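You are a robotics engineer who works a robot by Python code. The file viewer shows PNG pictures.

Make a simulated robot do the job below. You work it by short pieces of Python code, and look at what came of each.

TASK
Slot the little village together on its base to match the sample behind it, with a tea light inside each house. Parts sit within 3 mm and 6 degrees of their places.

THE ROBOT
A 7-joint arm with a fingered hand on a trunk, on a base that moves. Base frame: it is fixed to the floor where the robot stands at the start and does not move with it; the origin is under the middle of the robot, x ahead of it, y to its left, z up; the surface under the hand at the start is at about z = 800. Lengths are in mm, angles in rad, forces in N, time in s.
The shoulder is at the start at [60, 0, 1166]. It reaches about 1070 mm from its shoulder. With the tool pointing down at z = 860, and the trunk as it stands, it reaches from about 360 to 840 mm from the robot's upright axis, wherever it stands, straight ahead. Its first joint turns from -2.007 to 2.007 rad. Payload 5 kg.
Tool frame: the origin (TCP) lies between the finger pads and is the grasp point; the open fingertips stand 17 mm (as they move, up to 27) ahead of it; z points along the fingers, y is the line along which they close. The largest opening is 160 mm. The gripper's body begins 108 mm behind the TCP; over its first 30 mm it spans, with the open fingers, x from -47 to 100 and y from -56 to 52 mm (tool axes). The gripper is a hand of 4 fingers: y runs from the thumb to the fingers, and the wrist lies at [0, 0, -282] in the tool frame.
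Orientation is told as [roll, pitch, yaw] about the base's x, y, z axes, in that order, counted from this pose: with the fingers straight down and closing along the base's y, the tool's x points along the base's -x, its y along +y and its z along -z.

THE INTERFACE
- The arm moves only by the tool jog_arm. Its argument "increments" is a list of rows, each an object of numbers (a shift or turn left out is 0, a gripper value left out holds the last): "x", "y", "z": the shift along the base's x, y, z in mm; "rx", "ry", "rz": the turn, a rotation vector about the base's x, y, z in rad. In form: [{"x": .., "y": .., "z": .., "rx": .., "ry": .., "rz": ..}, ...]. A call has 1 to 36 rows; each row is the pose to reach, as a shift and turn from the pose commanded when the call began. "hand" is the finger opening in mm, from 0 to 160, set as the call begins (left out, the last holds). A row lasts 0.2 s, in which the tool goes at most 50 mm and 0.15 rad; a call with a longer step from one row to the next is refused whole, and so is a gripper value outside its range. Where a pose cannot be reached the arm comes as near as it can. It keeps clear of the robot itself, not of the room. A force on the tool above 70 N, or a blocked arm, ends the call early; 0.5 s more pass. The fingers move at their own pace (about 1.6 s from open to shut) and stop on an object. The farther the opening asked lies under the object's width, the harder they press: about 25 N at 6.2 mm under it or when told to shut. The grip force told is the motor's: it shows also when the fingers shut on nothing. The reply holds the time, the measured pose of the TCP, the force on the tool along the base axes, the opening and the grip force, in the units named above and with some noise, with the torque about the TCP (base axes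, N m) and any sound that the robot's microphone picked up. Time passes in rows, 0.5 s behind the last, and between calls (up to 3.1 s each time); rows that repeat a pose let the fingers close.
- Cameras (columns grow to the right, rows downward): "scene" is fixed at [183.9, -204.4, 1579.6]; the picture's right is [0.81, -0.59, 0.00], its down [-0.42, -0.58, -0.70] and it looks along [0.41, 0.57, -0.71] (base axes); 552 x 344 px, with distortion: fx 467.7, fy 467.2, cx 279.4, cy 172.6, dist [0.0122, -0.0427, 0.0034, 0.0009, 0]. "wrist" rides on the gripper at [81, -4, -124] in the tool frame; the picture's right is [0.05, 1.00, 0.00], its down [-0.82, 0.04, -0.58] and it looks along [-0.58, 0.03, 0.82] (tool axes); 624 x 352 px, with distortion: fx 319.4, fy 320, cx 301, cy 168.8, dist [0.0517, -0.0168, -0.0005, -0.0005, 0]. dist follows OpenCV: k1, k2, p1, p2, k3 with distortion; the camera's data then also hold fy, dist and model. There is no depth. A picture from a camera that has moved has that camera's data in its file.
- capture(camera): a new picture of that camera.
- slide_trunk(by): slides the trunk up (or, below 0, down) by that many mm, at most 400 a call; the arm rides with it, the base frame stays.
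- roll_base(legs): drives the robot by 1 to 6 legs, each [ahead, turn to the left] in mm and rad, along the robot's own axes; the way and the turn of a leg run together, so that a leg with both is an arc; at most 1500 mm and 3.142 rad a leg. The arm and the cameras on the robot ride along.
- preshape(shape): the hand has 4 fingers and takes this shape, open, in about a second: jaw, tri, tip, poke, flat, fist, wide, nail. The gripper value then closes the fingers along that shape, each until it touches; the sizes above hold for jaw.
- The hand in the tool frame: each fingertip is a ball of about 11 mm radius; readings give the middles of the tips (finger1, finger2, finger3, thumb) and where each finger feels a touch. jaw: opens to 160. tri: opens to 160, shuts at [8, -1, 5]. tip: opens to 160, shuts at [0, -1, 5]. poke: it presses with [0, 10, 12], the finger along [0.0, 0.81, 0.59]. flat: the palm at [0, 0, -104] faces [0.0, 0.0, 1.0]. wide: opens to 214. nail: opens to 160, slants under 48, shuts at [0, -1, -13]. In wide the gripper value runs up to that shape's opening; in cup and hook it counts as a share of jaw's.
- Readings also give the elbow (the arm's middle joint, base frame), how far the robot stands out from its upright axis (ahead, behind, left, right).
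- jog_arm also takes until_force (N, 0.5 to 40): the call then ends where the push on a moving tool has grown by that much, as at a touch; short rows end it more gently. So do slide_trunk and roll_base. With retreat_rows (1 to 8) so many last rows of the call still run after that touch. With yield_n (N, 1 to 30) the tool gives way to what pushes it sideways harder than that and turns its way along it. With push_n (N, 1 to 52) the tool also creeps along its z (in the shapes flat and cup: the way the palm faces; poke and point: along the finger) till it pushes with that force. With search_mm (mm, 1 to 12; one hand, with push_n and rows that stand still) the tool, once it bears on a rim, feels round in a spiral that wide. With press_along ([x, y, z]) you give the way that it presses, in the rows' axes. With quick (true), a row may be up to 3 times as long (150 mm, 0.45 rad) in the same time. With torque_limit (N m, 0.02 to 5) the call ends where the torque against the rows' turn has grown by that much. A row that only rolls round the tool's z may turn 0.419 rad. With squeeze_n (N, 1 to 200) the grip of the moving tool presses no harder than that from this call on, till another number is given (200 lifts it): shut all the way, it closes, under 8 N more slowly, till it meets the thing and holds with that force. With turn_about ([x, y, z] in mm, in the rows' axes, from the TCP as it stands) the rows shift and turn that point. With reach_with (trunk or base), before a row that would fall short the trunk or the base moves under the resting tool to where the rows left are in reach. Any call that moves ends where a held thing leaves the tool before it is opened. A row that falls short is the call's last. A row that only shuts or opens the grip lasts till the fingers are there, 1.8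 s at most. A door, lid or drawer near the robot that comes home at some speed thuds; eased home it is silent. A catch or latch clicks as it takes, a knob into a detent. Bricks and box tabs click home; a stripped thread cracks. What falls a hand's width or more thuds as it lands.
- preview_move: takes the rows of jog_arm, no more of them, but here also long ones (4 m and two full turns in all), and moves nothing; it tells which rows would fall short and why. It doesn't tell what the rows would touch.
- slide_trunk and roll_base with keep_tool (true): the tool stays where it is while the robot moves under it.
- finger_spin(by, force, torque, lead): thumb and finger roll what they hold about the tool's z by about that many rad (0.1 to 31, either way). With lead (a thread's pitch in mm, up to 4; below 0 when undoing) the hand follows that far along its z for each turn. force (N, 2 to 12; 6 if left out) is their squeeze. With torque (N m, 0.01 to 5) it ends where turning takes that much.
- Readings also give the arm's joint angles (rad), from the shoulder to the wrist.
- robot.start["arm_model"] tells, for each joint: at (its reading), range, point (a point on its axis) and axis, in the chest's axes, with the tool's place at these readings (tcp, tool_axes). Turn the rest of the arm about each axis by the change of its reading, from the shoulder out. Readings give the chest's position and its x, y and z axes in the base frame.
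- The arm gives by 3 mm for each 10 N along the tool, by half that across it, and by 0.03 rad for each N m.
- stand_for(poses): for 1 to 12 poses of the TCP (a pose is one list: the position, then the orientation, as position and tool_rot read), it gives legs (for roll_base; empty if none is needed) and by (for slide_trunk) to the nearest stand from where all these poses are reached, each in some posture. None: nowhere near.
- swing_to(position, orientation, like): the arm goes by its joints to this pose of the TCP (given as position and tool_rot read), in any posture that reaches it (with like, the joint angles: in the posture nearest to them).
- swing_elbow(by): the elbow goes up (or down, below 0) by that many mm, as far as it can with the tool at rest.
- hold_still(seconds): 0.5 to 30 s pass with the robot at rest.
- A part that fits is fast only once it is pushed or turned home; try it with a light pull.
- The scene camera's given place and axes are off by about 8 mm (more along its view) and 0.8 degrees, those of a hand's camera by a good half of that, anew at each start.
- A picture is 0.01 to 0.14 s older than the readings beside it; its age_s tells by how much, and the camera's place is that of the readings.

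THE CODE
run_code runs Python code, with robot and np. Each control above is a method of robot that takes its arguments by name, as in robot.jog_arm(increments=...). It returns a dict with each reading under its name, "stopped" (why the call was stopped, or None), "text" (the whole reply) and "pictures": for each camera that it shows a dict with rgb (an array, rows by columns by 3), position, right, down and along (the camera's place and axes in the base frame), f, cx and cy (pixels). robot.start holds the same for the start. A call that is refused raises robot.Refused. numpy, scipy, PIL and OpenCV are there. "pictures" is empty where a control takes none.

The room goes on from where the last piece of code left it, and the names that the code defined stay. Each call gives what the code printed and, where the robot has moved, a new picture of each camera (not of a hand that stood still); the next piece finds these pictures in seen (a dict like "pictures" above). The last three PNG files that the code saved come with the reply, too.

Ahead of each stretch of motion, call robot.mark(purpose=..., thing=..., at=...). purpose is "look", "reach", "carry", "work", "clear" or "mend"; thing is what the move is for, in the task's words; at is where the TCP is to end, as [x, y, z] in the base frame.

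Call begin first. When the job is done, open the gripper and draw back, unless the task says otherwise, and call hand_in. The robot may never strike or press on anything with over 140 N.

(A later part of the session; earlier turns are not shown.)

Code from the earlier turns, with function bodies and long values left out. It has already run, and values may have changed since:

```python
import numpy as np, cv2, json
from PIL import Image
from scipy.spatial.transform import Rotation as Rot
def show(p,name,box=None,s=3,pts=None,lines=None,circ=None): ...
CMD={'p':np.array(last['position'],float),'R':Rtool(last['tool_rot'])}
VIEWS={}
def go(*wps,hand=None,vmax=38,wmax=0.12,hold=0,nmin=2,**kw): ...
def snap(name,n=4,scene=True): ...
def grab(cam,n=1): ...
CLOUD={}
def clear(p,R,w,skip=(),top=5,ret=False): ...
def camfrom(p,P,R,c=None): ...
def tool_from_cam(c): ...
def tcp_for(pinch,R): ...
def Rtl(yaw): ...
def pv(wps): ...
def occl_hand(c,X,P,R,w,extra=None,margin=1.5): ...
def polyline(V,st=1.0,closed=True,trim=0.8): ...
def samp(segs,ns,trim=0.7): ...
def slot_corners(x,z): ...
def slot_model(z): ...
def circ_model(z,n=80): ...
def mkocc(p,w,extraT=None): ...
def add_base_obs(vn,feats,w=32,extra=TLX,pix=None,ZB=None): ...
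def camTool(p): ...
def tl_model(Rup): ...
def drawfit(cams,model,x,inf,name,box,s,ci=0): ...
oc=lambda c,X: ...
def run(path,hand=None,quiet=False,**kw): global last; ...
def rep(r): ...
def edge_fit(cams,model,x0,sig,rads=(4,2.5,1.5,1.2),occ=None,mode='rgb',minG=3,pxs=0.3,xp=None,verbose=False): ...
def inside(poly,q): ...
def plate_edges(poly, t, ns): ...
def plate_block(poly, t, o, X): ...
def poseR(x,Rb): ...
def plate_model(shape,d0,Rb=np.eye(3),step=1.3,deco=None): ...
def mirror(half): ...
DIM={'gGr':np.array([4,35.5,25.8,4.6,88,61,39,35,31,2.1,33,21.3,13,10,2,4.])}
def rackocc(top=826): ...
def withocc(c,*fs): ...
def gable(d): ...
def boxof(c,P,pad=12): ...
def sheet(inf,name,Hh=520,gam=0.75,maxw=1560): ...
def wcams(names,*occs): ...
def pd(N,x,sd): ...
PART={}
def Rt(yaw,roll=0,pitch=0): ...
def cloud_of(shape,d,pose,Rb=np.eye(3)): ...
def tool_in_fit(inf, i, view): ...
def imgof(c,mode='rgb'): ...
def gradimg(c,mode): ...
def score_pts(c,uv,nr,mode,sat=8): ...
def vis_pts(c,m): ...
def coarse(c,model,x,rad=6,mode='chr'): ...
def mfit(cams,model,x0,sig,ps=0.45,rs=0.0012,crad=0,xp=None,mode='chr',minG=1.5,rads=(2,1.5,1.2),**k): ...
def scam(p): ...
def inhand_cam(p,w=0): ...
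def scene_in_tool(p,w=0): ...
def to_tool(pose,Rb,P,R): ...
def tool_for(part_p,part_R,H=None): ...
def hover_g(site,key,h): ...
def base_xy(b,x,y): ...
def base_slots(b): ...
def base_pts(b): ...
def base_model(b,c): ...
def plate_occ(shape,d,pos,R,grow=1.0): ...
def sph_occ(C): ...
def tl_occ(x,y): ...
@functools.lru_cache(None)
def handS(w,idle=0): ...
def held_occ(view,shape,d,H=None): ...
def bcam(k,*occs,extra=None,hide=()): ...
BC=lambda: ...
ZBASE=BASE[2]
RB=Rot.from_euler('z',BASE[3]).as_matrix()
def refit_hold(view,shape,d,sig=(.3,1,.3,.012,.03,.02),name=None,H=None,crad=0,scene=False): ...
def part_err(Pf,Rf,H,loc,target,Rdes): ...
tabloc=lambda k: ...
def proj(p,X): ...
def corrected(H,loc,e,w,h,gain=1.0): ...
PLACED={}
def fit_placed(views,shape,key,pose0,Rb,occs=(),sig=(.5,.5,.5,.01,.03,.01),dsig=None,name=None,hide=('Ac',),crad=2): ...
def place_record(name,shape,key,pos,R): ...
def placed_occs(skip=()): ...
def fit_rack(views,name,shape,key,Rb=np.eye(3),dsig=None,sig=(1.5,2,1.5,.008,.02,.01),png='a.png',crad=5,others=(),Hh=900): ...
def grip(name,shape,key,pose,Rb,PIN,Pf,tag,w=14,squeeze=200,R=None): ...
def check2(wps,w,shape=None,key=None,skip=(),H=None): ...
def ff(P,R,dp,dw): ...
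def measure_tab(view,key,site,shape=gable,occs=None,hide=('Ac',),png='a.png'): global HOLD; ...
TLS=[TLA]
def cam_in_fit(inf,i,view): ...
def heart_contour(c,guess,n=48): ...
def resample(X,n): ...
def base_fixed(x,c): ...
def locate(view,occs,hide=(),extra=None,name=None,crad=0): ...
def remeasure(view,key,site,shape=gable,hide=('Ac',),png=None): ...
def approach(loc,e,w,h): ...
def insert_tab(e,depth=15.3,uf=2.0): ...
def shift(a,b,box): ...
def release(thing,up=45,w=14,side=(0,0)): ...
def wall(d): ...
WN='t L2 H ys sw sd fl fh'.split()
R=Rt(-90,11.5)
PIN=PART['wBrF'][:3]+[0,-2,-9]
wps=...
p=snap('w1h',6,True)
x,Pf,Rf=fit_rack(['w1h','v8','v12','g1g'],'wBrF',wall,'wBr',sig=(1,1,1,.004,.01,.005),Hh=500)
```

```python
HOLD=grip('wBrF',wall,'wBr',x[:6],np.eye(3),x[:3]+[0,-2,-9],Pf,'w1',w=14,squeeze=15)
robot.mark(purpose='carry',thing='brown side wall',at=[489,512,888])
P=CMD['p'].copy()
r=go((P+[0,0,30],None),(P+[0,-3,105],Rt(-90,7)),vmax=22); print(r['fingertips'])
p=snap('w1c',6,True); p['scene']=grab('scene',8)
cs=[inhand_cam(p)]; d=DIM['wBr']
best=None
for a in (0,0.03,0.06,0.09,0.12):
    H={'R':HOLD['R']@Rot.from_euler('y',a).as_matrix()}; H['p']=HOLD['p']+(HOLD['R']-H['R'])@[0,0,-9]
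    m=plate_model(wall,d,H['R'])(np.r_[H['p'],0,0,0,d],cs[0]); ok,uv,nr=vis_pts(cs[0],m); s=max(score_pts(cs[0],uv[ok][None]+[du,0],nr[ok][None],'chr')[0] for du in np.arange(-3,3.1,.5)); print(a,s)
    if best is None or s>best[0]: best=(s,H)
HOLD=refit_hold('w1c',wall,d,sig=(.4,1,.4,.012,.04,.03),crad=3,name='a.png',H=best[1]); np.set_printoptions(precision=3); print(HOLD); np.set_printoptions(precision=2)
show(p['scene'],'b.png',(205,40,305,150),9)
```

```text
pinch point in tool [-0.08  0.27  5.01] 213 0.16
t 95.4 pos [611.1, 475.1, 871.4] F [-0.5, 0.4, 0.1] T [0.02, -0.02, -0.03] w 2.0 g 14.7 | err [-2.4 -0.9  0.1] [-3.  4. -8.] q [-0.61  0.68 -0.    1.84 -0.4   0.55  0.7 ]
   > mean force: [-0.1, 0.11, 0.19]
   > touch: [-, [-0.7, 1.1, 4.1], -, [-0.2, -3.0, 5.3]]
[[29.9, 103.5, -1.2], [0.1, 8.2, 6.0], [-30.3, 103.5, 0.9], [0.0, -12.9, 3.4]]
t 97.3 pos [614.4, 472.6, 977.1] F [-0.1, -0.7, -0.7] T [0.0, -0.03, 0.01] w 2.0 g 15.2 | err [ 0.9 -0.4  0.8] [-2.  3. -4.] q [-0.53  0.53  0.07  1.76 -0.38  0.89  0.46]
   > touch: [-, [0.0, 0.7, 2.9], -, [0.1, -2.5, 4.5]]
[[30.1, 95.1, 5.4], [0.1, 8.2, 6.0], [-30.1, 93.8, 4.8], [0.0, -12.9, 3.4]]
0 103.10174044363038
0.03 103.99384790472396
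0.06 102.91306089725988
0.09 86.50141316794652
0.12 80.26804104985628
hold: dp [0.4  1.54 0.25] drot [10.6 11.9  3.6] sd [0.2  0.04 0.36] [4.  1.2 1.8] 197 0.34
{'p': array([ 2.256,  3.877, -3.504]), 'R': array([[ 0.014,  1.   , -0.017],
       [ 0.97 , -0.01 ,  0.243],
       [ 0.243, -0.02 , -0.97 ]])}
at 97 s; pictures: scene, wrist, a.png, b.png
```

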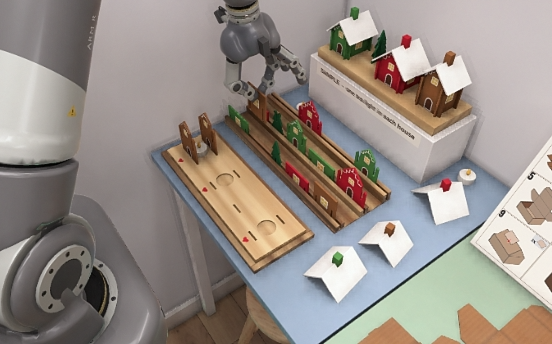

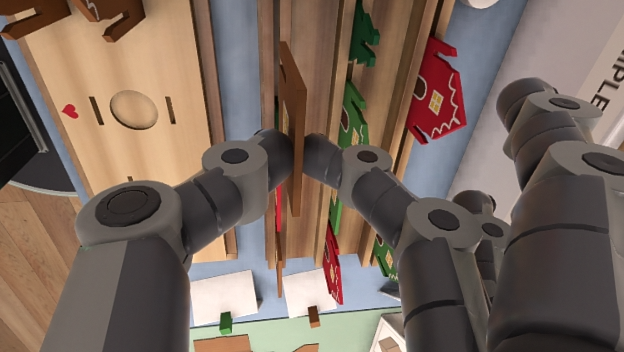

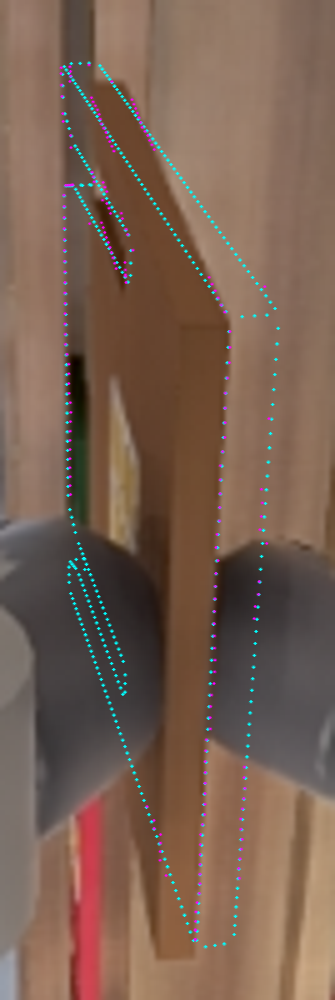

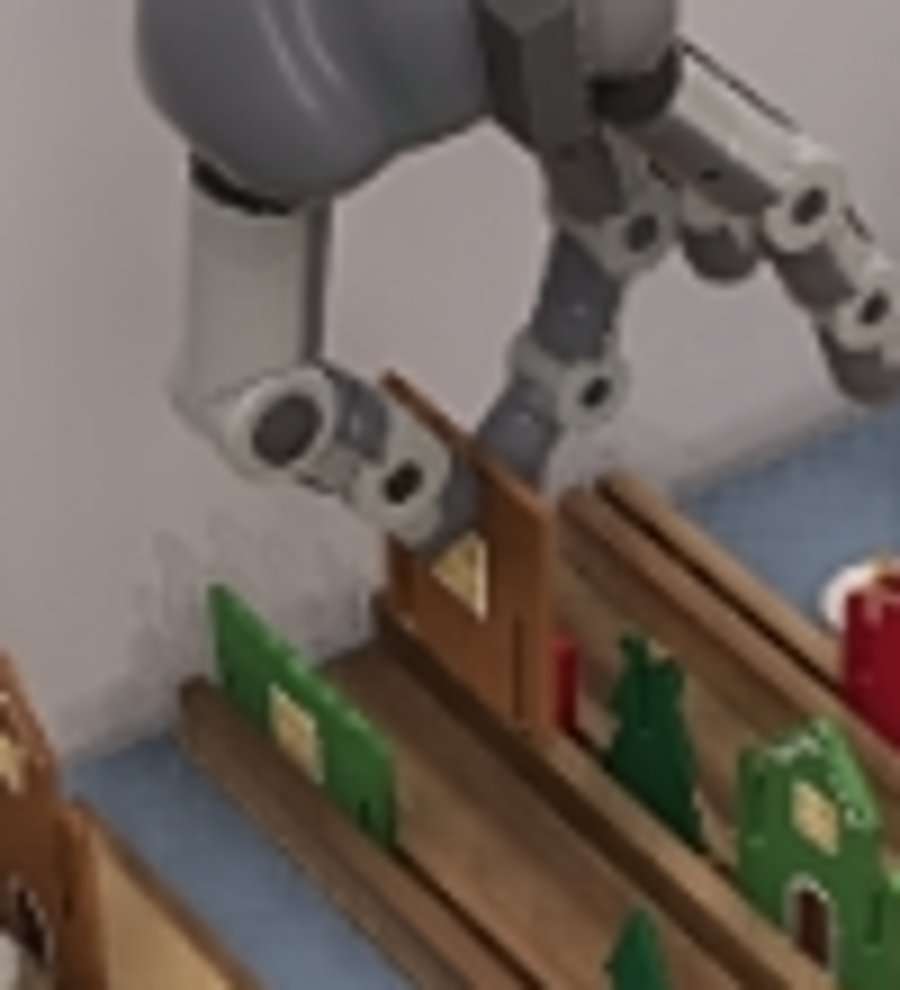

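```python
def init_hold(view,shape,d,H,pin,tr=np.arange(-0.15,0.151,0.015),yr=(-0.04,-0.02,0,0.02,0.04),pr=(-0.04,-0.02,0,0.02,0.04)):
    c=inhand_cam(VIEWS[view]); md=plate_model(shape,d,H['R'],step=2.0); best=(0,)
    q=H['p']+H['R']@pin; Sh=np.array(np.meshgrid(np.arange(-4,4.1,.5),np.arange(-2,2.1,1))).reshape(2,-1).T
    for a in tr:
        R1=H['R']@Rot.from_euler('y',a).as_matrix(); m=plate_model(shape,d,R1,step=2.0)(np.r_[q-R1@pin,0,0,0,d],c); ok,_,nr=vis_pts(c,m)
        Pl=(m[0][ok]-q)@R1
        for y_ in yr:
            for p_ in pr:
                R2=R1@Rot.from_rotvec([p_,0,y_]).as_matrix(); uv=proj(c,Pl@R2.T+q)
                s=score_pts(c,uv[None]+Sh[:,None],nr[ok][None],'chr')/(ok.sum()+30)*np.exp(-0.002*(Sh**2).sum(1)); i=s.argmax()
                if s[i]>best[0]: best=(s[i],R2,Sh[i],(a,y_,p_))
    s,R2,sh,ang=best; print('init',round(s,3),sh,np.round(ang,3))
    return {'p':q-R2@pin+(sh[0]*np.array(c['right'])+sh[1]*np.array(c['down']))*150/c['f'],'R':R2}
def tilt(H): 
    u=H['R'][:,2]; return np.round(np.degrees([np.arcsin(u[1]),np.arcsin(u[0]),np.arcsin(H['R'][0,0])]),2)
H0={'R':best[1]['R']@Rot.from_euler('y',-0.03).as_matrix()}; H0['p']=best[1]['p']+(best[1]['R']-H0['R'])@[0,0,-9]
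H=init_hold('w1c',wall,d,H0,np.array([0,0,-9.]))
HOLD=refit_hold('w1c',wall,d,sig=(.4,1,.4,.02,.03,.03),name='a.png',H=H); print(HOLD['p'],tilt(HOLD))
cs=[inhand_cam(VIEWS['w1c']),scene_in_tool(VIEWS['w1c'])]
x,sd,inf=mfit(cs,plate_model(wall,d,HOLD['R']),np.r_[HOLD['p'],0,0,0,d],np.r_[.3,.3,.3,.01,.01,.01,0,0,2,0,0,0,2,0],crad=2)
pd(WN,x,sd); sheet(inf,'a.png',900)
```

```text
init 0.444 [-3.5  0. ] [-0.06  0.   -0.02]
hold: dp [-0.52  0.05 -0.29] drot [11.6  5.2 -1.7] sd [0.13 0.04 0.23] [2.2 1.1 1. ] 313 0.23
[ 1.42 -0.05 -4.19] [8.52 0.05 0.46]
[ 1.38 -0.05 -4.19] [-0. -0. -0.] [0.13 0.04 0.21] H=70.86(0.63) fl=1.86(0.23)
at 97 s; pictures: a.png
```

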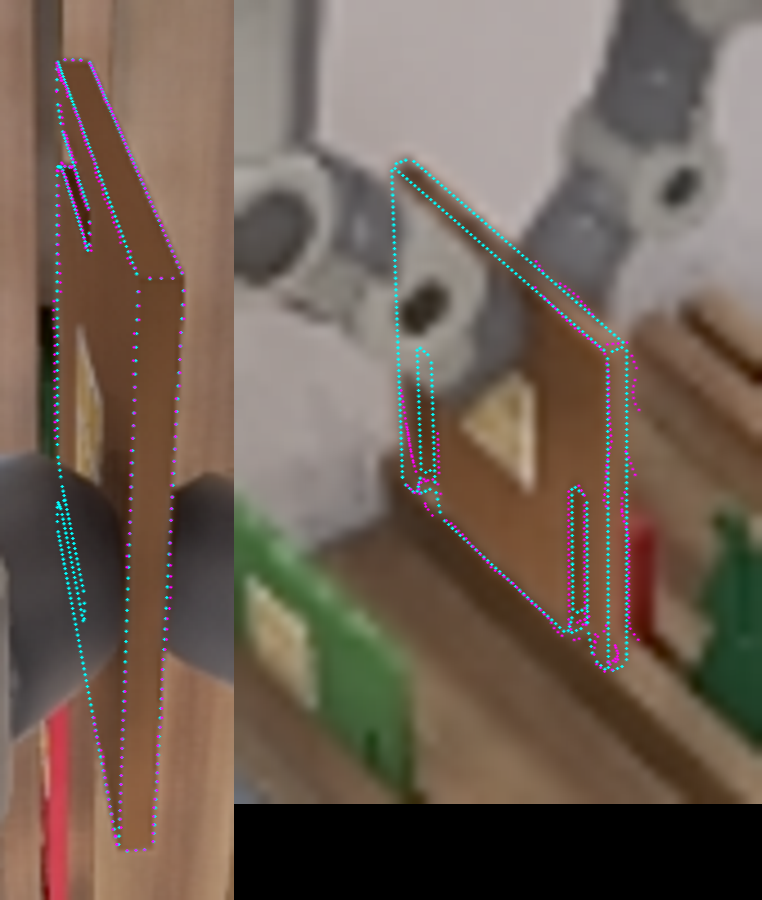

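```python
RW=RB@Rot.from_euler('z',-np.pi/2).as_matrix(); ZSEAT=ZBASE-0.9
def wall_target(site,side,key):
    g=[PLACED[site+k] for k in '12']; ys=DIM[g[0][1]][2]
    q=np.mean([p+R@[0,side*ys,-DIM[k][5]] for s,k,p,R in g],0)   # bottom of the gables' slots
    return np.array([q[0],q[1],ZSEAT+DIM[key][2]])
tgt=wall_target('A',-1,'wBr'); print(tgt)
P,R=ff(*tool_for(tgt+[0,0,908-ZSEAT],RW),(0.6,0,0.5),(0,3,-6))
wps=[((575,480,985),Rt(-135,8)),(P+[12,-6,8],R),(P,R)]
check2(wps,0,wall,'wBr')
r=go(*wps,vmax=28)
p=snap('w1d',6,True); show(p,'b.png',None,2.5)
H=init_hold('w1d',wall,DIM['wBr'],HOLD,np.array([0,0,-9.]),tr=np.arange(-0.06,0.061,0.01),yr=(-.02,0,.02),pr=(-.02,0,.02))
HOLD=refit_hold('w1d',wall,DIM['wBr'],sig=(.4,1,.4,.02,.03,.03),name='a.png',H=H); print(HOLD['p'],tilt(HOLD))
```

```text
[489.08 511.86 891.79]
clear: [('part:A2', (4.2, [488, 511, 975])), ('part:A1', (5.9, [488, 511, 975])), ('wallL', (27.6, 'body', [488, 511, 975])), ('A2', (37.3, 'tipT', [488, 511, 975])), ('A1', (37.4, 'tipT', [488, 511, 975]))]
t 100.9 pos [487.4, 510.2, 974.6] F [0.5, -0.3, 0.1] T [0.02, 0.03, -0.01] w 2.0 g 15.0 | err [-0.9 -1.  -0.3] [-1.  4. -3.] q [-1.02  0.5  -0.27  1.83 -0.27  1.09  2.04]
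   > touch: [-, [0.2, 0.7, 4.4], -, [0.0, -3.5, 5.4]]
init 0.457 [0. 0.] [0. 0. 0.]
hold: dp [-0.12  0.03 -0.01] drot [ 2.7 -1.5  0.5] sd [0.14 0.04 0.24] [2.6 0.8 1. ] 317 0.2
[ 1.31 -0.02 -4.2 ] [ 8.44 -0.11  0.48]
at 101 s; pictures: scene, wrist, b.png, a.png
```

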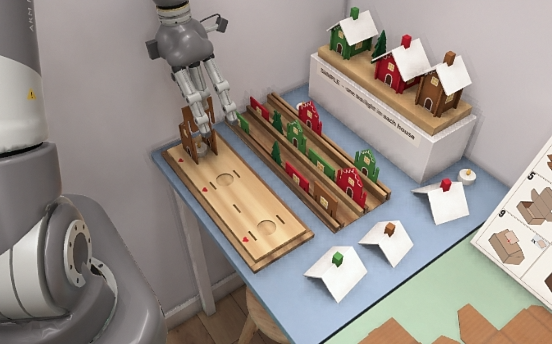

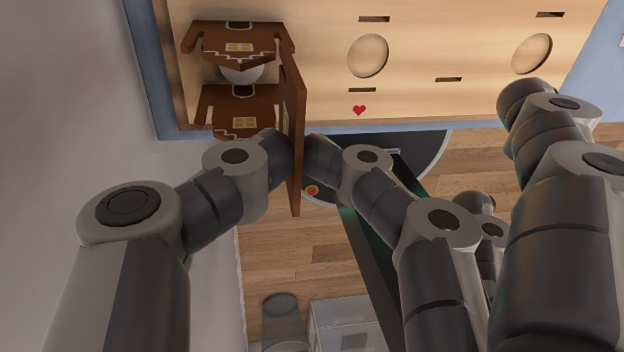

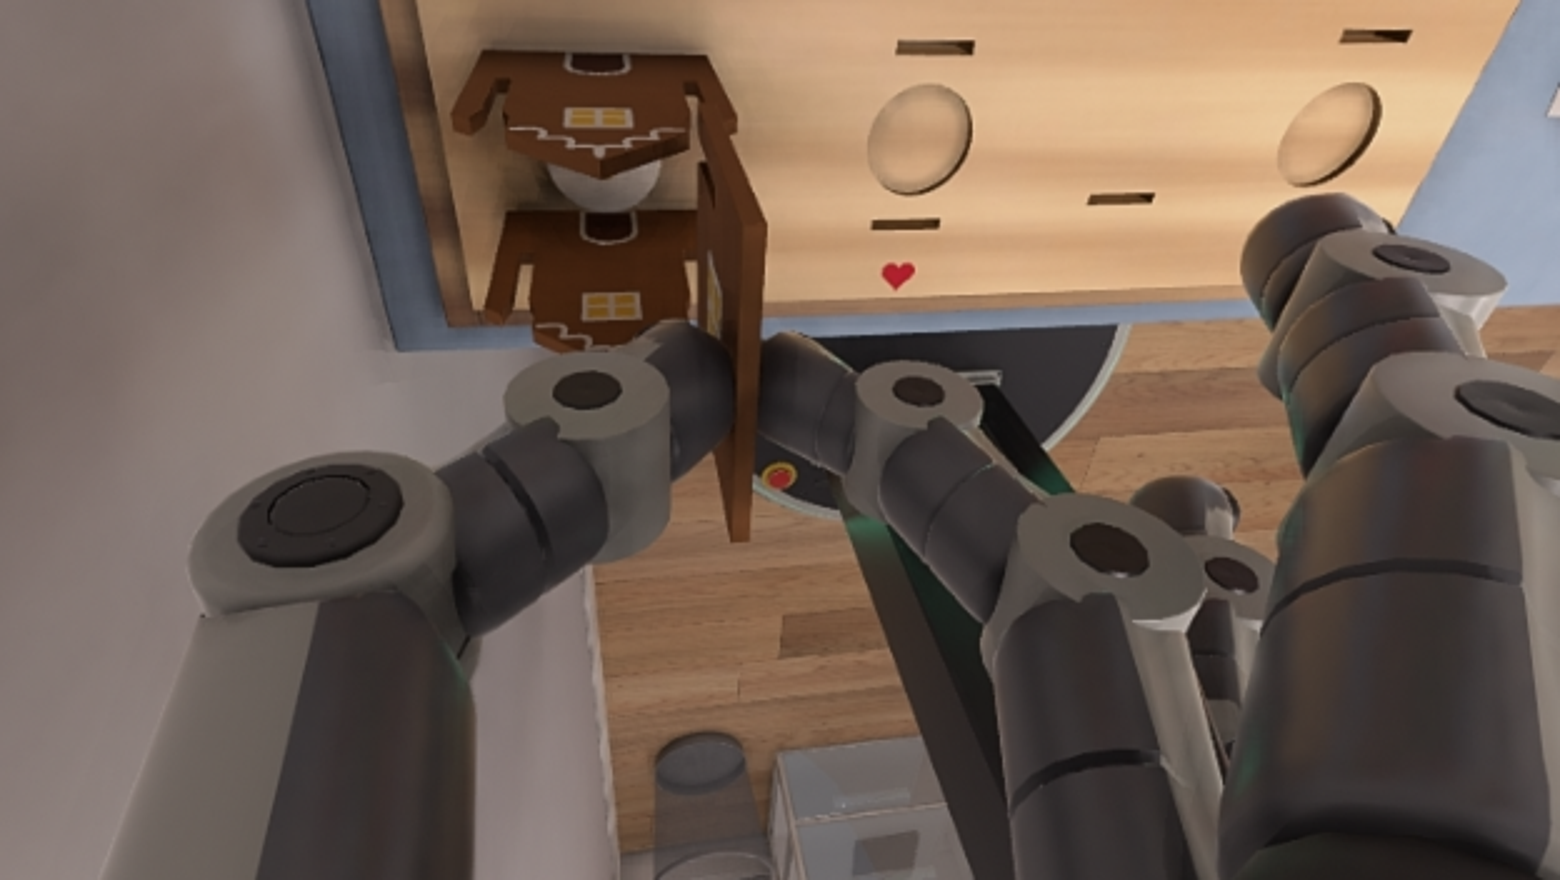

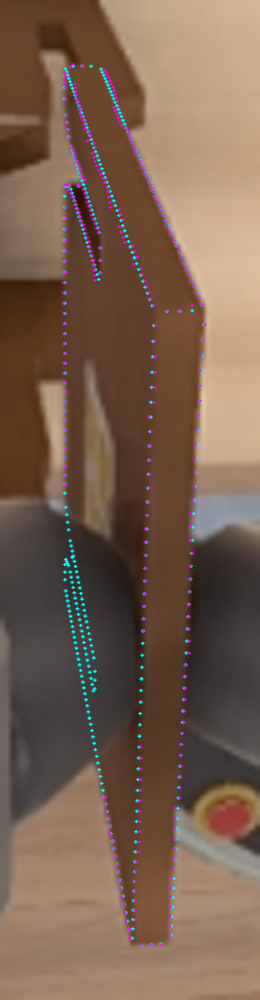

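```python
def measure_wall(view,key,site,side,hide,new=True,png=None,refit_g=True):
    global HOLD
    if new:
        snap(view,6,False); HOLD=refit_hold(view,wall,DIM[key],sig=(.3,.7,.3,.015,.02,.02))
    ho=held_occ(view,wall,DIM[key])
    Pf,Rf,inf=locate(view,TLS+placed_occs()+[ho],hide); print('base fit',inf['n'],round(inf['mad'],2),np.round(inf['x'][-6:-3],2))
    pts_=[]; ims=[]
    for k in '12':
        s,gk,p0,R0_=PLACED[site+k]; c=camfrom(VIEWS[view],Pf,Rf); oo=placed_occs((site+k,))+[ho]+TLS
        c['occ']=(lambda oo:lambda c,X:occl_hand(c,X,Pf,Rf,2)|(X[:,2]<ZBASE-0.3)|np.any([f(c,X) for f in oo],0))(oo); c['ps']=0.08; c['rs']=2e-4
        d=DIM[gk]; foot=p0+R0_@[0,0,-d[4]]
        md=plate_model(s,d,R0_); 
        def m2(x,c,md=md,R0_=R0_,foot=foot,d=d): return md(np.r_[foot+x[:3]+poseR(x,R0_)@[0,0,d[4]],x[3:6],d],c)
        x,sd,inf=mfit([c],m2,np.zeros(6),[.15,.3,.3,.003,.02,.01],rads=(2.5,1.5,1.2))
        Rg=poseR(x,R0_); pg=foot+x[:3]+Rg@[0,0,d[4]]
        pts_.append([pg+Rg@[0,side*d[2],-d[6]],pg+Rg@[0,side*d[2],-d[5]]]); print(site+k,'mouth',np.round(pts_[-1][0],2),'bottom',np.round(pts_[-1][1],2),'lean',round(1e3*Rot.from_matrix(Rg@RB.T).as_rotvec()[1]),inf['n'],round(inf['mad'],2))
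        if png: sheet(inf,'tmp.jpg',420); ims.append(np.array(Image.open('tmp.jpg')))
    if png:
        Wd=max(i.shape[1] for i in ims); Image.fromarray(np.vstack([np.pad(i,((0,0),(0,Wd-i.shape[1]),(0,0))) for i in ims])).save(png)
    pts_=np.array(pts_); mid=pts_.mean((0,1)); tgt=np.array([mid[0],mid[1],ZSEAT])
    dv=(pts_[1]-pts_[0]).mean(0); Rd=Rot.from_euler('z',np.arctan2(dv[1],dv[0])-np.pi/2).as_matrix()
    if (Rf@HOLD['R'])[0,1]<0: Rd=Rd@Rot.from_euler('z',np.pi).as_matrix()
    return part_err(Pf,Rf,HOLD,[0,0,-DIM[key][2]],tgt,Rd)
e,w=measure_wall('w1d','wBr','A',-1,['Ac'],new=False,png='a.png')
```

```text
base fit 332 0.1 [-0.9  -0.9  -0.77]
A1 mouth [463.53 511.47 886.73] bottom [463.76 511.5  855.71] lean -8 250 0.22
A2 mouth [514.13 511.46 887.68] bottom [514.09 511.46 856.66] lean 2 381 0.14
error of the mating point [ 0.57  0.64 87.72] rot mrad [-2.1 -3.7  6.9] | cmd-tool [ 0.38 -0.43 -0.5 ]
at 101 s; pictures: a.png
```

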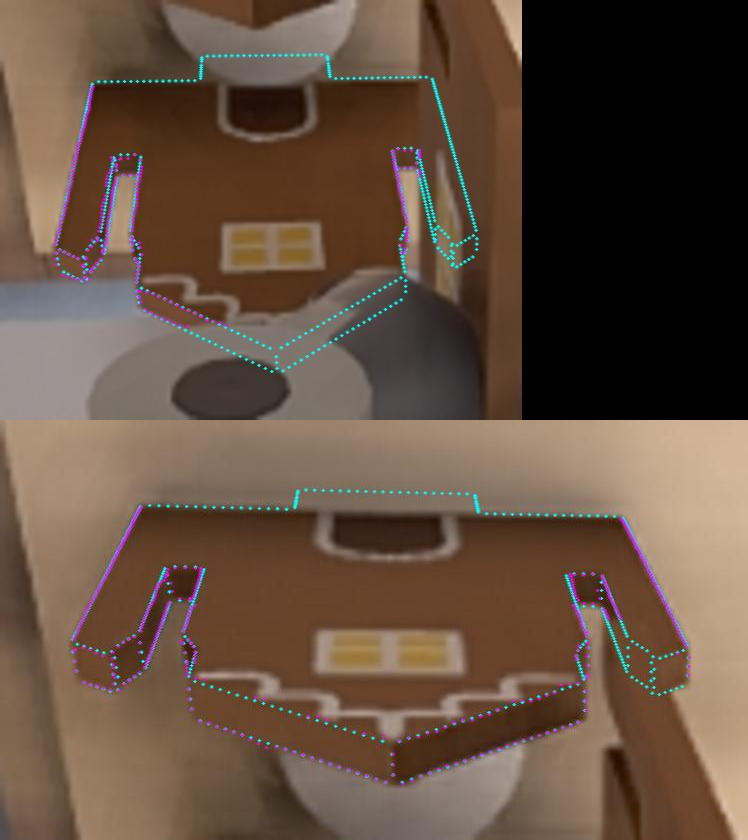

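```python
wloc=lambda k:[0,0,-DIM[k][2]]
def descend(loc,e,w,h,gain=0.8,uf=2.5,step=5):
    P,R=corrected(HOLD,loc,e,w,h,gain); P0=CMD['p'].copy(); dz=P0[2]-P[2]; n=max(2,int(np.ceil(dz/step)))
    path=[(np.r_[P0[:2]+(P[:2]-P0[:2])*min(1,(i+1)/2),P0[2]-dz*(i+1)/n],R) for i in range(n)]
    return run(path,until_force=uf)
r=descend(wloc('wBr'),e,w*[0,0,0.6],40)
e,w=measure_wall('w1e','wBr','A',-1,['Ac'])
show(VIEWS['w1e'],'a.png',(160,0,360,220),5)
```

```text
t 103.4 pos [486.4, 511.1, 926.5] F [-0.8, -0.3, 0.1] T [0.02, -0.01, 0.02] w 2.0 g 14.6 | err [-1.4  0.4 -0.6] [-0.  3. -4.] q [-0.99  0.58 -0.23  1.85 -0.23  0.98  2.09]
   > touch: [-, [0.8, 0.4, 3.6], -, [-0.1, -2.7, 5.1]]
hold: dp [ 0.12 -0.02 -0.08] drot [ 2.  -1.9 -0.9] sd [0.13 0.04 0.21] [2.3 0.9 1. ] 306 0.19
base fit 298 0.1 [-1.4   0.38 -1.04]
A1 mouth [463.33 511.67 886.84] bottom [463.69 511.63 855.82] lean -11 135 0.19
A2 mouth [513.97 511.48 887.87] bottom [514.01 511.47 856.86] lean -1 324 0.12
error of the mating point [ 0.24 -0.15 39.82] rot mrad [-4.1 -5.2  1.2] | cmd-tool [ 0.61 -0.36 -0.25]
at 103 s; pictures: scene, wrist, a.png
```

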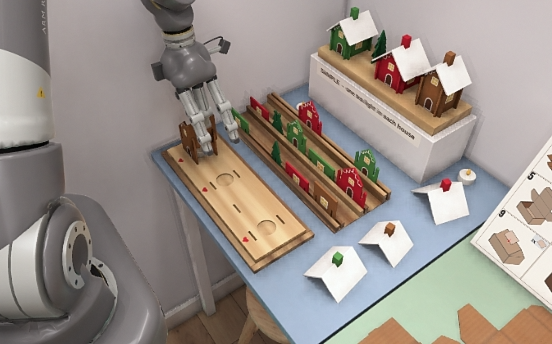

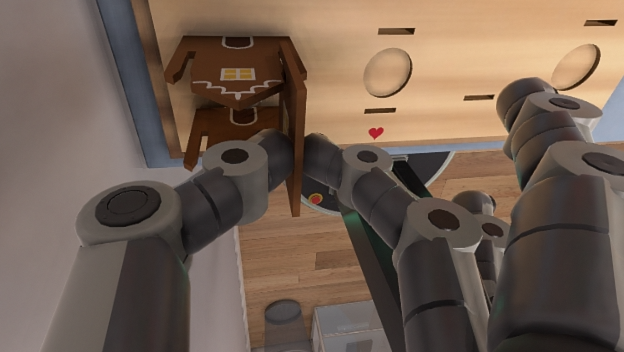

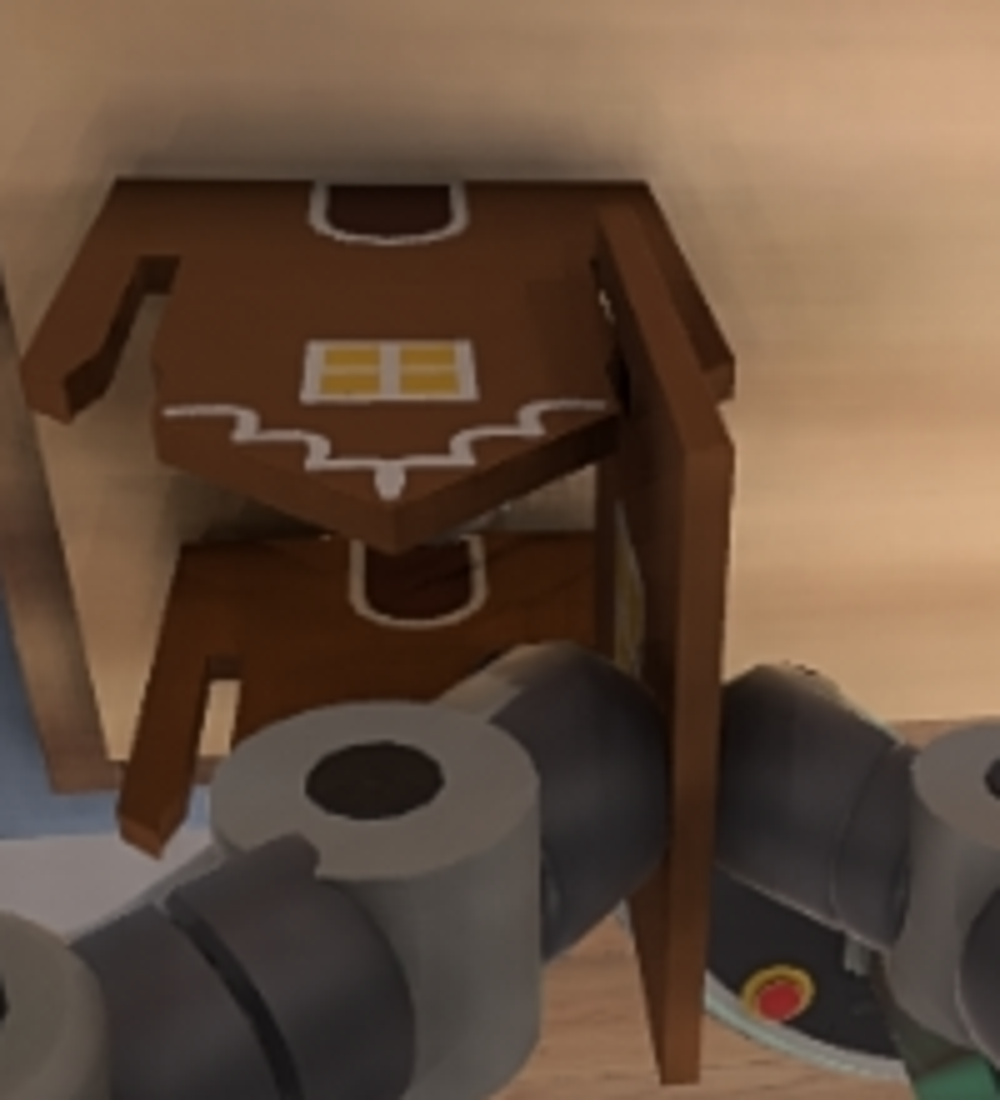

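```python
def slide_home(e,uf=3.0,extra=2.0):
    P=CMD['p'].copy(); R=CMD['R']; z0=e[2]; zs=[]; z=0
    while z<z0+extra-1e-6:
        z=min(z+(2.5 if z<12 else 4.5 if z<z0-7 else 1.5),z0+extra); zs.append(z)
    r=run([(P+[-0.5*e[0],-0.5*e[1],-z],R) for z in zs],until_force=uf); left=z0-(P[2]-CMD['p'][2]); print('left above seat',round(left,2)); return left
left=slide_home(e)
e,w=measure_wall('w1f','wBr','A',-1,['Ac'])
show(VIEWS['w1f'],'a.png',(130,0,360,230),5)
```

```text
t 107.0 pos [487.8, 510.0, 888.0] F [0.0, 0.1, 1.7] T [-0.04, -0.03, 0.02] w 2.1 g 14.3 | err [ 0.1 -0.8  0. ] [-0.  3. -6.] q [-0.98  0.65 -0.22  1.85 -0.19  0.89  2.12]
   > touch: [-, [-0.1, 1.5, 3.5], -, [0.0, -3.1, 3.7]]
   > stopped in row 15: the force on the tool changed by as much as was asked; the commanded pose now lies on the row's line, as far along as the tool got
left above seat 0.69
hold: dp [0.03 0.16 0.05] drot [-9.6  3.9 -0.7] sd [0.13 0.04 0.2 ] [2.4 1.3 1.1] 274 0.2
base fit 180 0.11 [-0.47 -1.23 -0.76]
A1 mouth [462.97 512.1  887.3 ] bottom [463.39 512.11 856.29] lean -14 146 0.1
A2 mouth [514.07 512.12 888.39] bottom [514.06 512.14 857.37] lean 0 407 0.13
error of the mating point [0.17 0.16 0.24] rot mrad [ 1.4  4.3 -3.9] | cmd-tool [ 0.05 -0.94  0.18]
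at 107 s; pictures: scene, wrist, a.png
```

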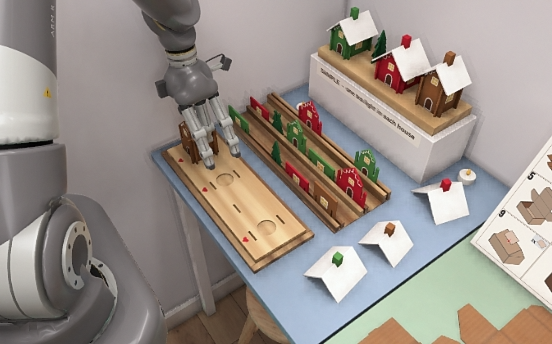

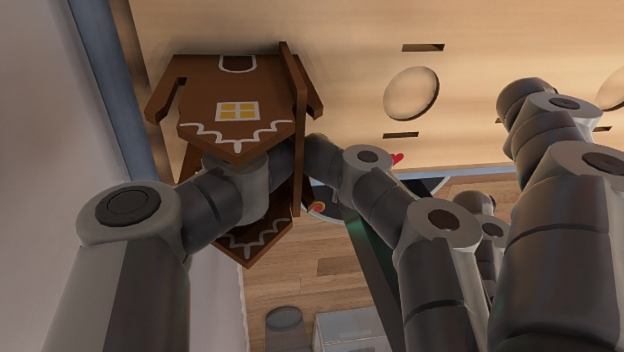

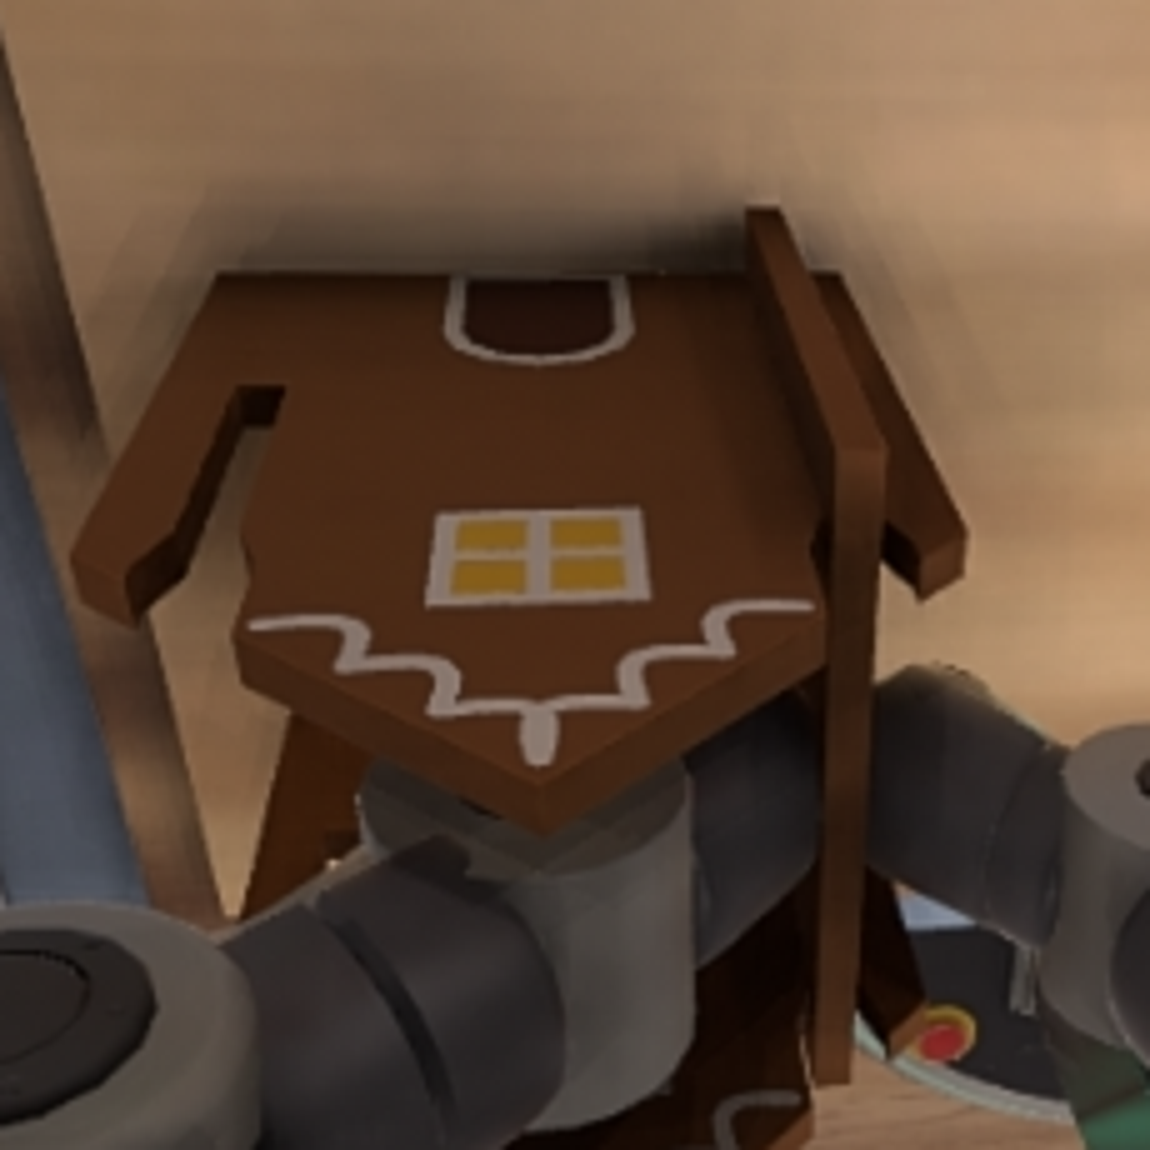

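```python
place_record('Aw-',wall,'wBr',[489.0,511.9,ZSEAT+70.7],RW)
r=release('brown side wall',68,8); print(r['fingertips'])
p=snap('w1g',4,True); show(p,'a.png',(150,0,380,200),5)
x,Pf,Rf=fit_rack(['w1h','w1c','v1'],'gRdM',gable,'gRd',png=None); PART['gRdM']=x[:6].copy(); CLOUD['gRdM']=cloud_of(gable,DIM['gRd'],x[:6])
for ro in (0,-2,-4):
    for dy in (0,4):
        R=Rt(-270,ro); PIN=PART['wBrN'][:3]+[0,dy,-9]; print(ro,dy,clear(tcp_for(PIN,R),R,12,skip=('wBrN',),top=2))
R=Rt(-270,-3); PIN=PART['wBrN'][:3]+[0,2,-9]
pv([((530,420,965),Rt(-200,4)),((590,300,945),Rt(-255,-2)),(tcp_for(PIN+[0,0,32],R),R),(tcp_for(PIN,R),R)])
```

```text
t 109.5 pos [488.1, 511.5, 955.9] F [-1.0, -0.5, -0.2] T [0.02, 0.02, 0.03] w 8.2 g 0.0 | err [ 0.4  0.7 -0.1] [-0.  3. -6.] q [-1.    0.53 -0.25  1.84 -0.26  1.04  2.07]
[[30.2, 124.5, -14.3], [0.0, 14.2, 6.5], [-29.5, 123.6, -13.9], [0.3, -17.5, 3.9]]
gRdM [679.82 230.64 906.21] rot [ 1. -5.  6.] sd [0.4  0.55 0.49] 850 0.27 nuis [[-0.1, -0.2, 0.3], [-0.5, -0.3, 0.1], [0.6, 0.4, -0.3]]
0 0 [(3.1, 'gRdM', 'thumb'), (32.1, 'rail1', 'tipF')]
0 4 [(4.9, 'gRdM', 'thumb'), (32.1, 'rail1', 'tipF')]
-2 0 [(5.5, 'gRdM', 'thumb'), (30.7, 'base', 'idleS')]
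-2 4 [(7.1, 'gRdM', 'thumb'), (30.7, 'base', 'idleS')]
-4 0 [(8.0, 'gRdM', 'thumb'), (27.4, 'base', 'idleS')]
-4 4 [(9.4, 'gRdM', 'thumb'), (27.4, 'base', 'idleS')]
every row is in reach
fingertips at the last pose, as now bent (base frame): [[489.0, 210.0, 879.0], [600.0, 240.0, 865.0], [489.0, 270.0, 879.0], [631.0, 240.0, 868.0]]
at 110 s; pictures: scene, wrist, a.png
```

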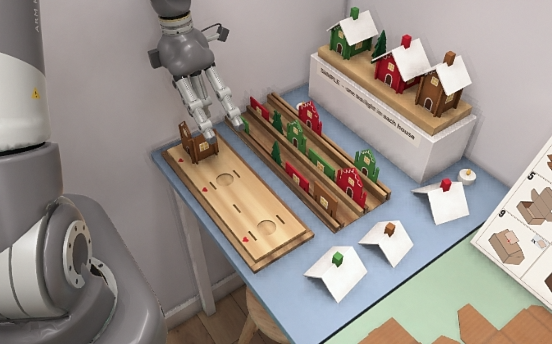

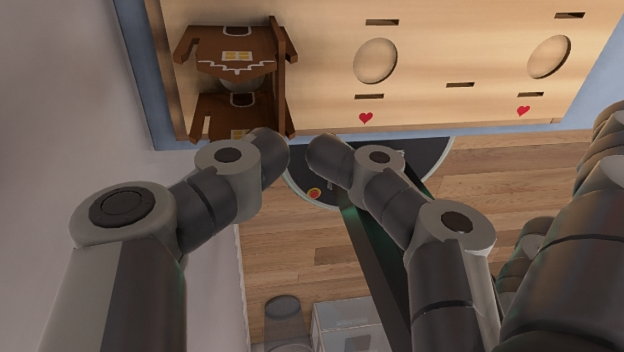

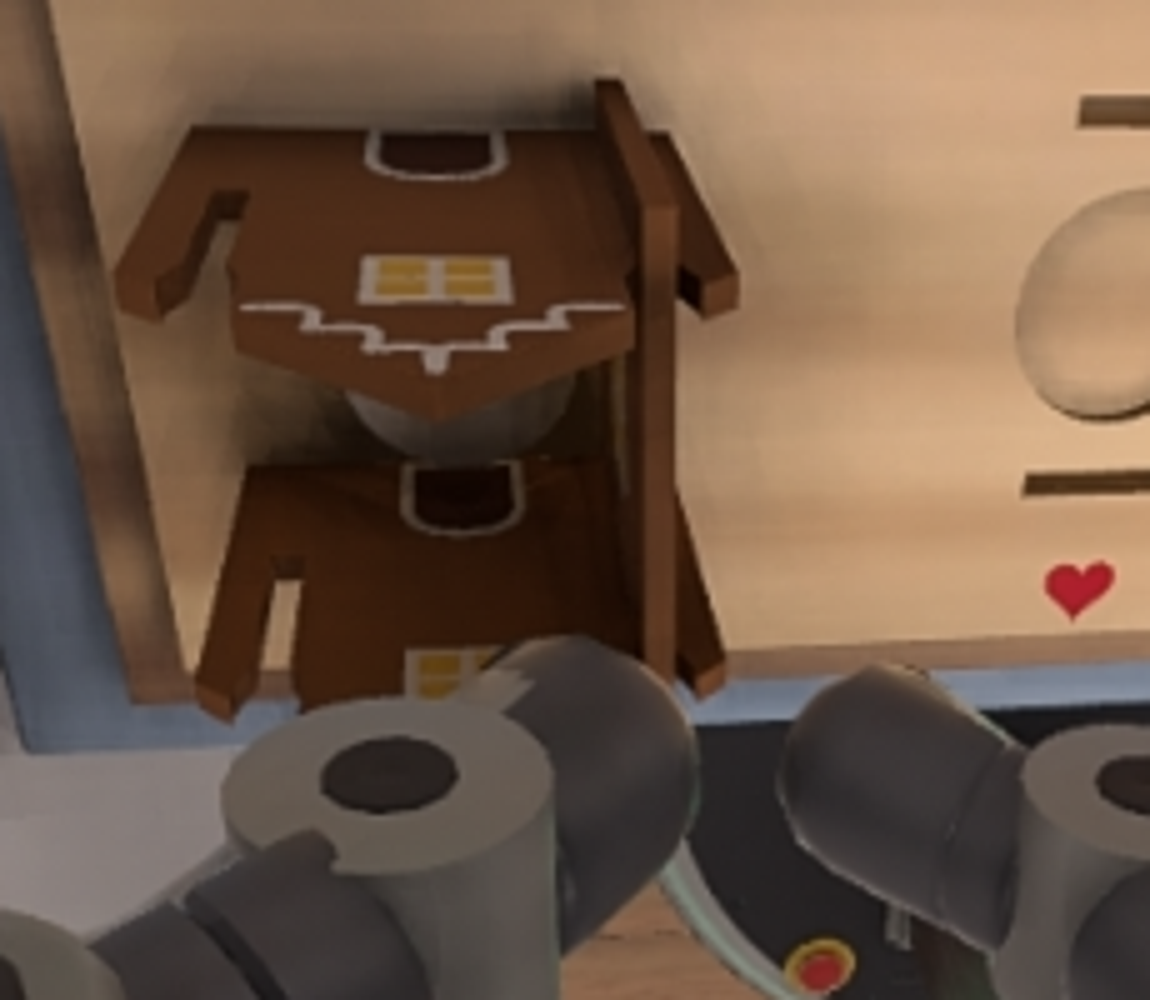

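```python
robot.mark(purpose='reach',thing='brown side wall',at=tcp_for(PIN,R).tolist())
wps=[((520,430,965),Rt(-200,4)),((590,290,945),Rt(-258,-2)),(tcp_for(PIN+[0,0,48],R),R),(tcp_for(PIN+[0,0,32],R),R)]
check2(wps,12)
r=go(*wps,hand=12)
p=snap('w2h',6,False)
x,Pf,Rf=fit_rack(['w2h','v7'],'wBrN',wall,'wBr',sig=(1,1,.5,.004,.01,.005),Hh=700); print(CMD['p']-Pf,1e3*Rot.from_matrix(Rf@CMD['R'].T).as_rotvec())
```

```text
clear: [('wBrN', (14.5, 'tipF', [614, 240, 904])), ('A2', (23.1, 'tipT', [489, 507, 957])), ('A1', (24.2, 'tipT', [489, 507, 957])), ('gRdM', (28.3, 'thumb', [614, 240, 904])), ('wallL', (32.3, 'body', [489, 507, 957]))]
t 113.2 pos [613.8, 239.0, 901.8] F [0.7, 0.5, -0.3] T [-0.02, -0.01, -0.01] w 12.8 g 0.1 | err [-0.3 -1.  -2. ] [4. 0. 0.] q [-0.62  0.6  -0.56  2.01  0.35  0.72  2.66]
wBrN [613.65 238.12 875.8 ] rot [ 4. -9.  2.] sd [0.36 0.4  0.39] 274 0.18 nuis [[-0.2, -0.1, -0.1], [0.0, 0.1, 0.1]]
[-0.04  0.39  1.98] [ 3.65 -0.21 -0.92]
at 113 s; pictures: scene, wrist, a.png
```

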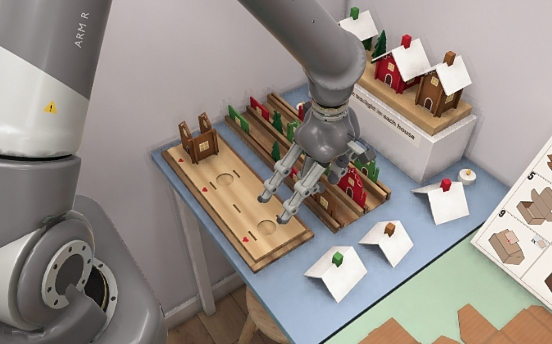

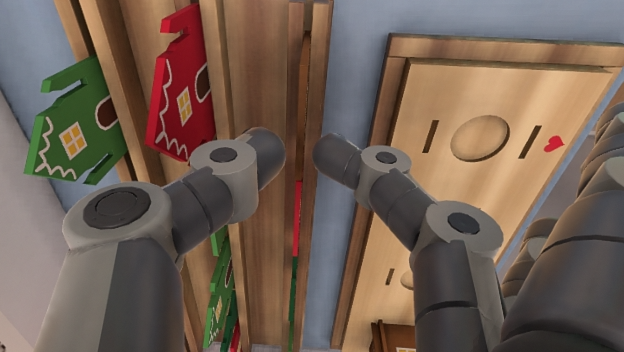

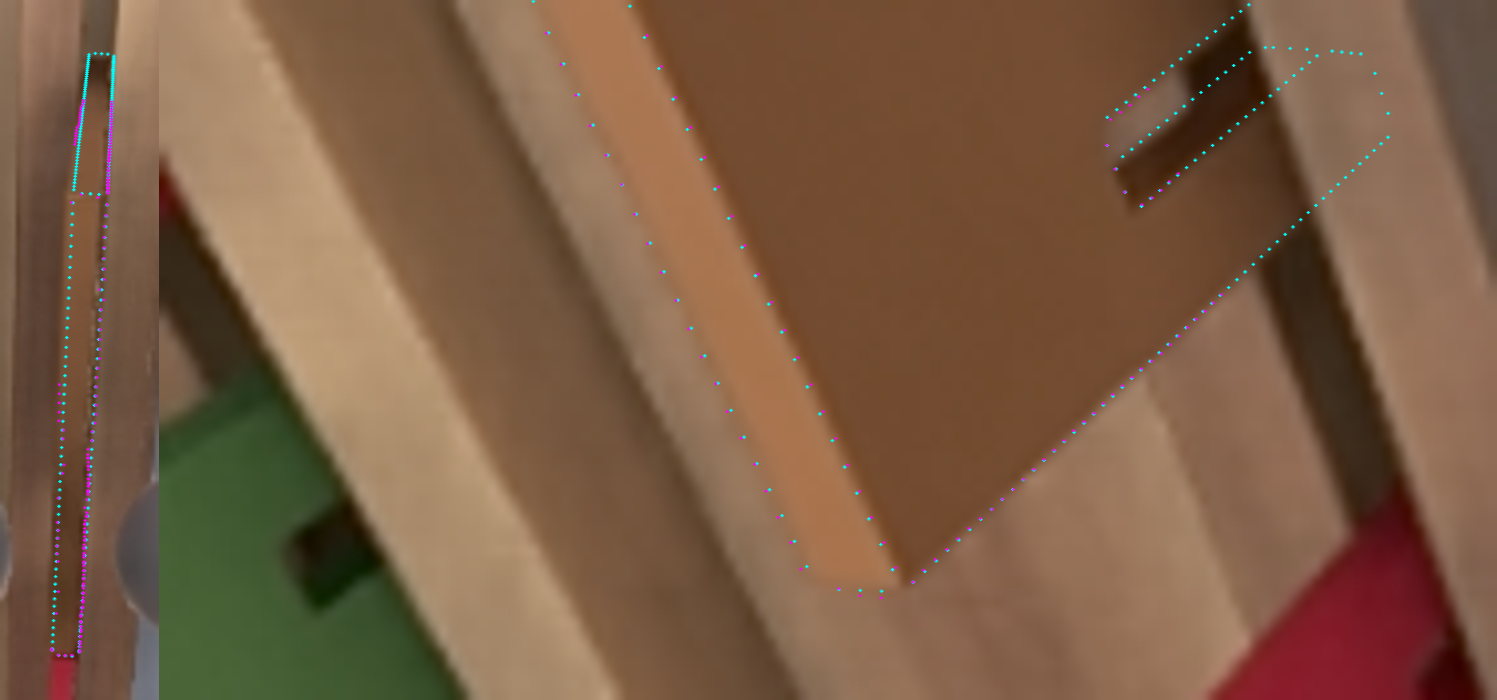

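```python
HOLD=grip('wBrN',wall,'wBr',x[:6],np.eye(3),x[:3]+[0.3,1,-9],Pf,'w2',w=12,squeeze=15)
robot.mark(purpose='carry',thing='brown side wall',at=[489,562,888])
P=CMD['p'].copy()
r=go((P+[0,0,30],None),(P+[-8,5,55],None),(P+[-75,40,75],Rt(-250,0)),vmax=22); print(r['fingertips'])
p=snap('w2c',6,True)
H=init_hold('w2c',wall,DIM['wBr'],HOLD,np.array([0,0,-9.]))
HOLD=refit_hold('w2c',wall,DIM['wBr'],sig=(.4,1,.4,.02,.03,.03),name='a.png',H=H); print(HOLD['p'],tilt(HOLD))
show(p['scene'],'b.png',(200,110,320,230),8)
```

```text
pinch point in tool [ 0.35 -0.39  4.97] 162 0.21
t 116.3 pos [612.9, 238.4, 871.4] F [0.2, -0.5, 0.5] T [0.01, 0.02, -0.01] w 0.0 g 14.7 | err [-0.7 -1.1 -0.7] [4. 0. 0.] q [-0.57  0.65 -0.5   2.02  0.4   0.65  2.65]
   > mean force: [-0.18, 0.05, 0.38]
   > touch: [-, [-0.3, 2.7, 6.4], -, [-0.1, -0.8, 3.9]]
[[30.4, 99.9, 2.5], [-0.2, 9.7, 5.9], [-29.7, 103.2, 1.3], [-0.4, -10.9, 4.0]]
t 118.6 pos [537.9, 280.0, 946.9] F [-0.5, 0.6, -0.1] T [-0.01, -0.02, 0.0] w 0.1 g 15.0 | err [-0.7  0.5 -0.2] [-0.  0. -2.] q [-0.76  0.39 -0.56  2.16  0.14  0.78  2.56]
   > touch: [-, [0.2, 3.2, 5.3], -, [-0.4, -1.3, 3.8]]
[[29.9, 93.9, 4.7], [-0.2, 9.7, 5.9], [-29.7, 93.8, 4.3], [-0.4, -10.9, 4.0]]
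init 0.503 [1.5 1. ] [-0.09  0.    0.  ]
hold: dp [-0.26  0.12  0.55] drot [4.  3.5 2.4] sd [0.15 0.04 0.31] [2.4 0.8 0.9] 331 0.22
[ 0.73  1.15 -3.77] [ 2.38  0.14 -0.26]
at 119 s; pictures: scene, wrist, a.png, b.png
```

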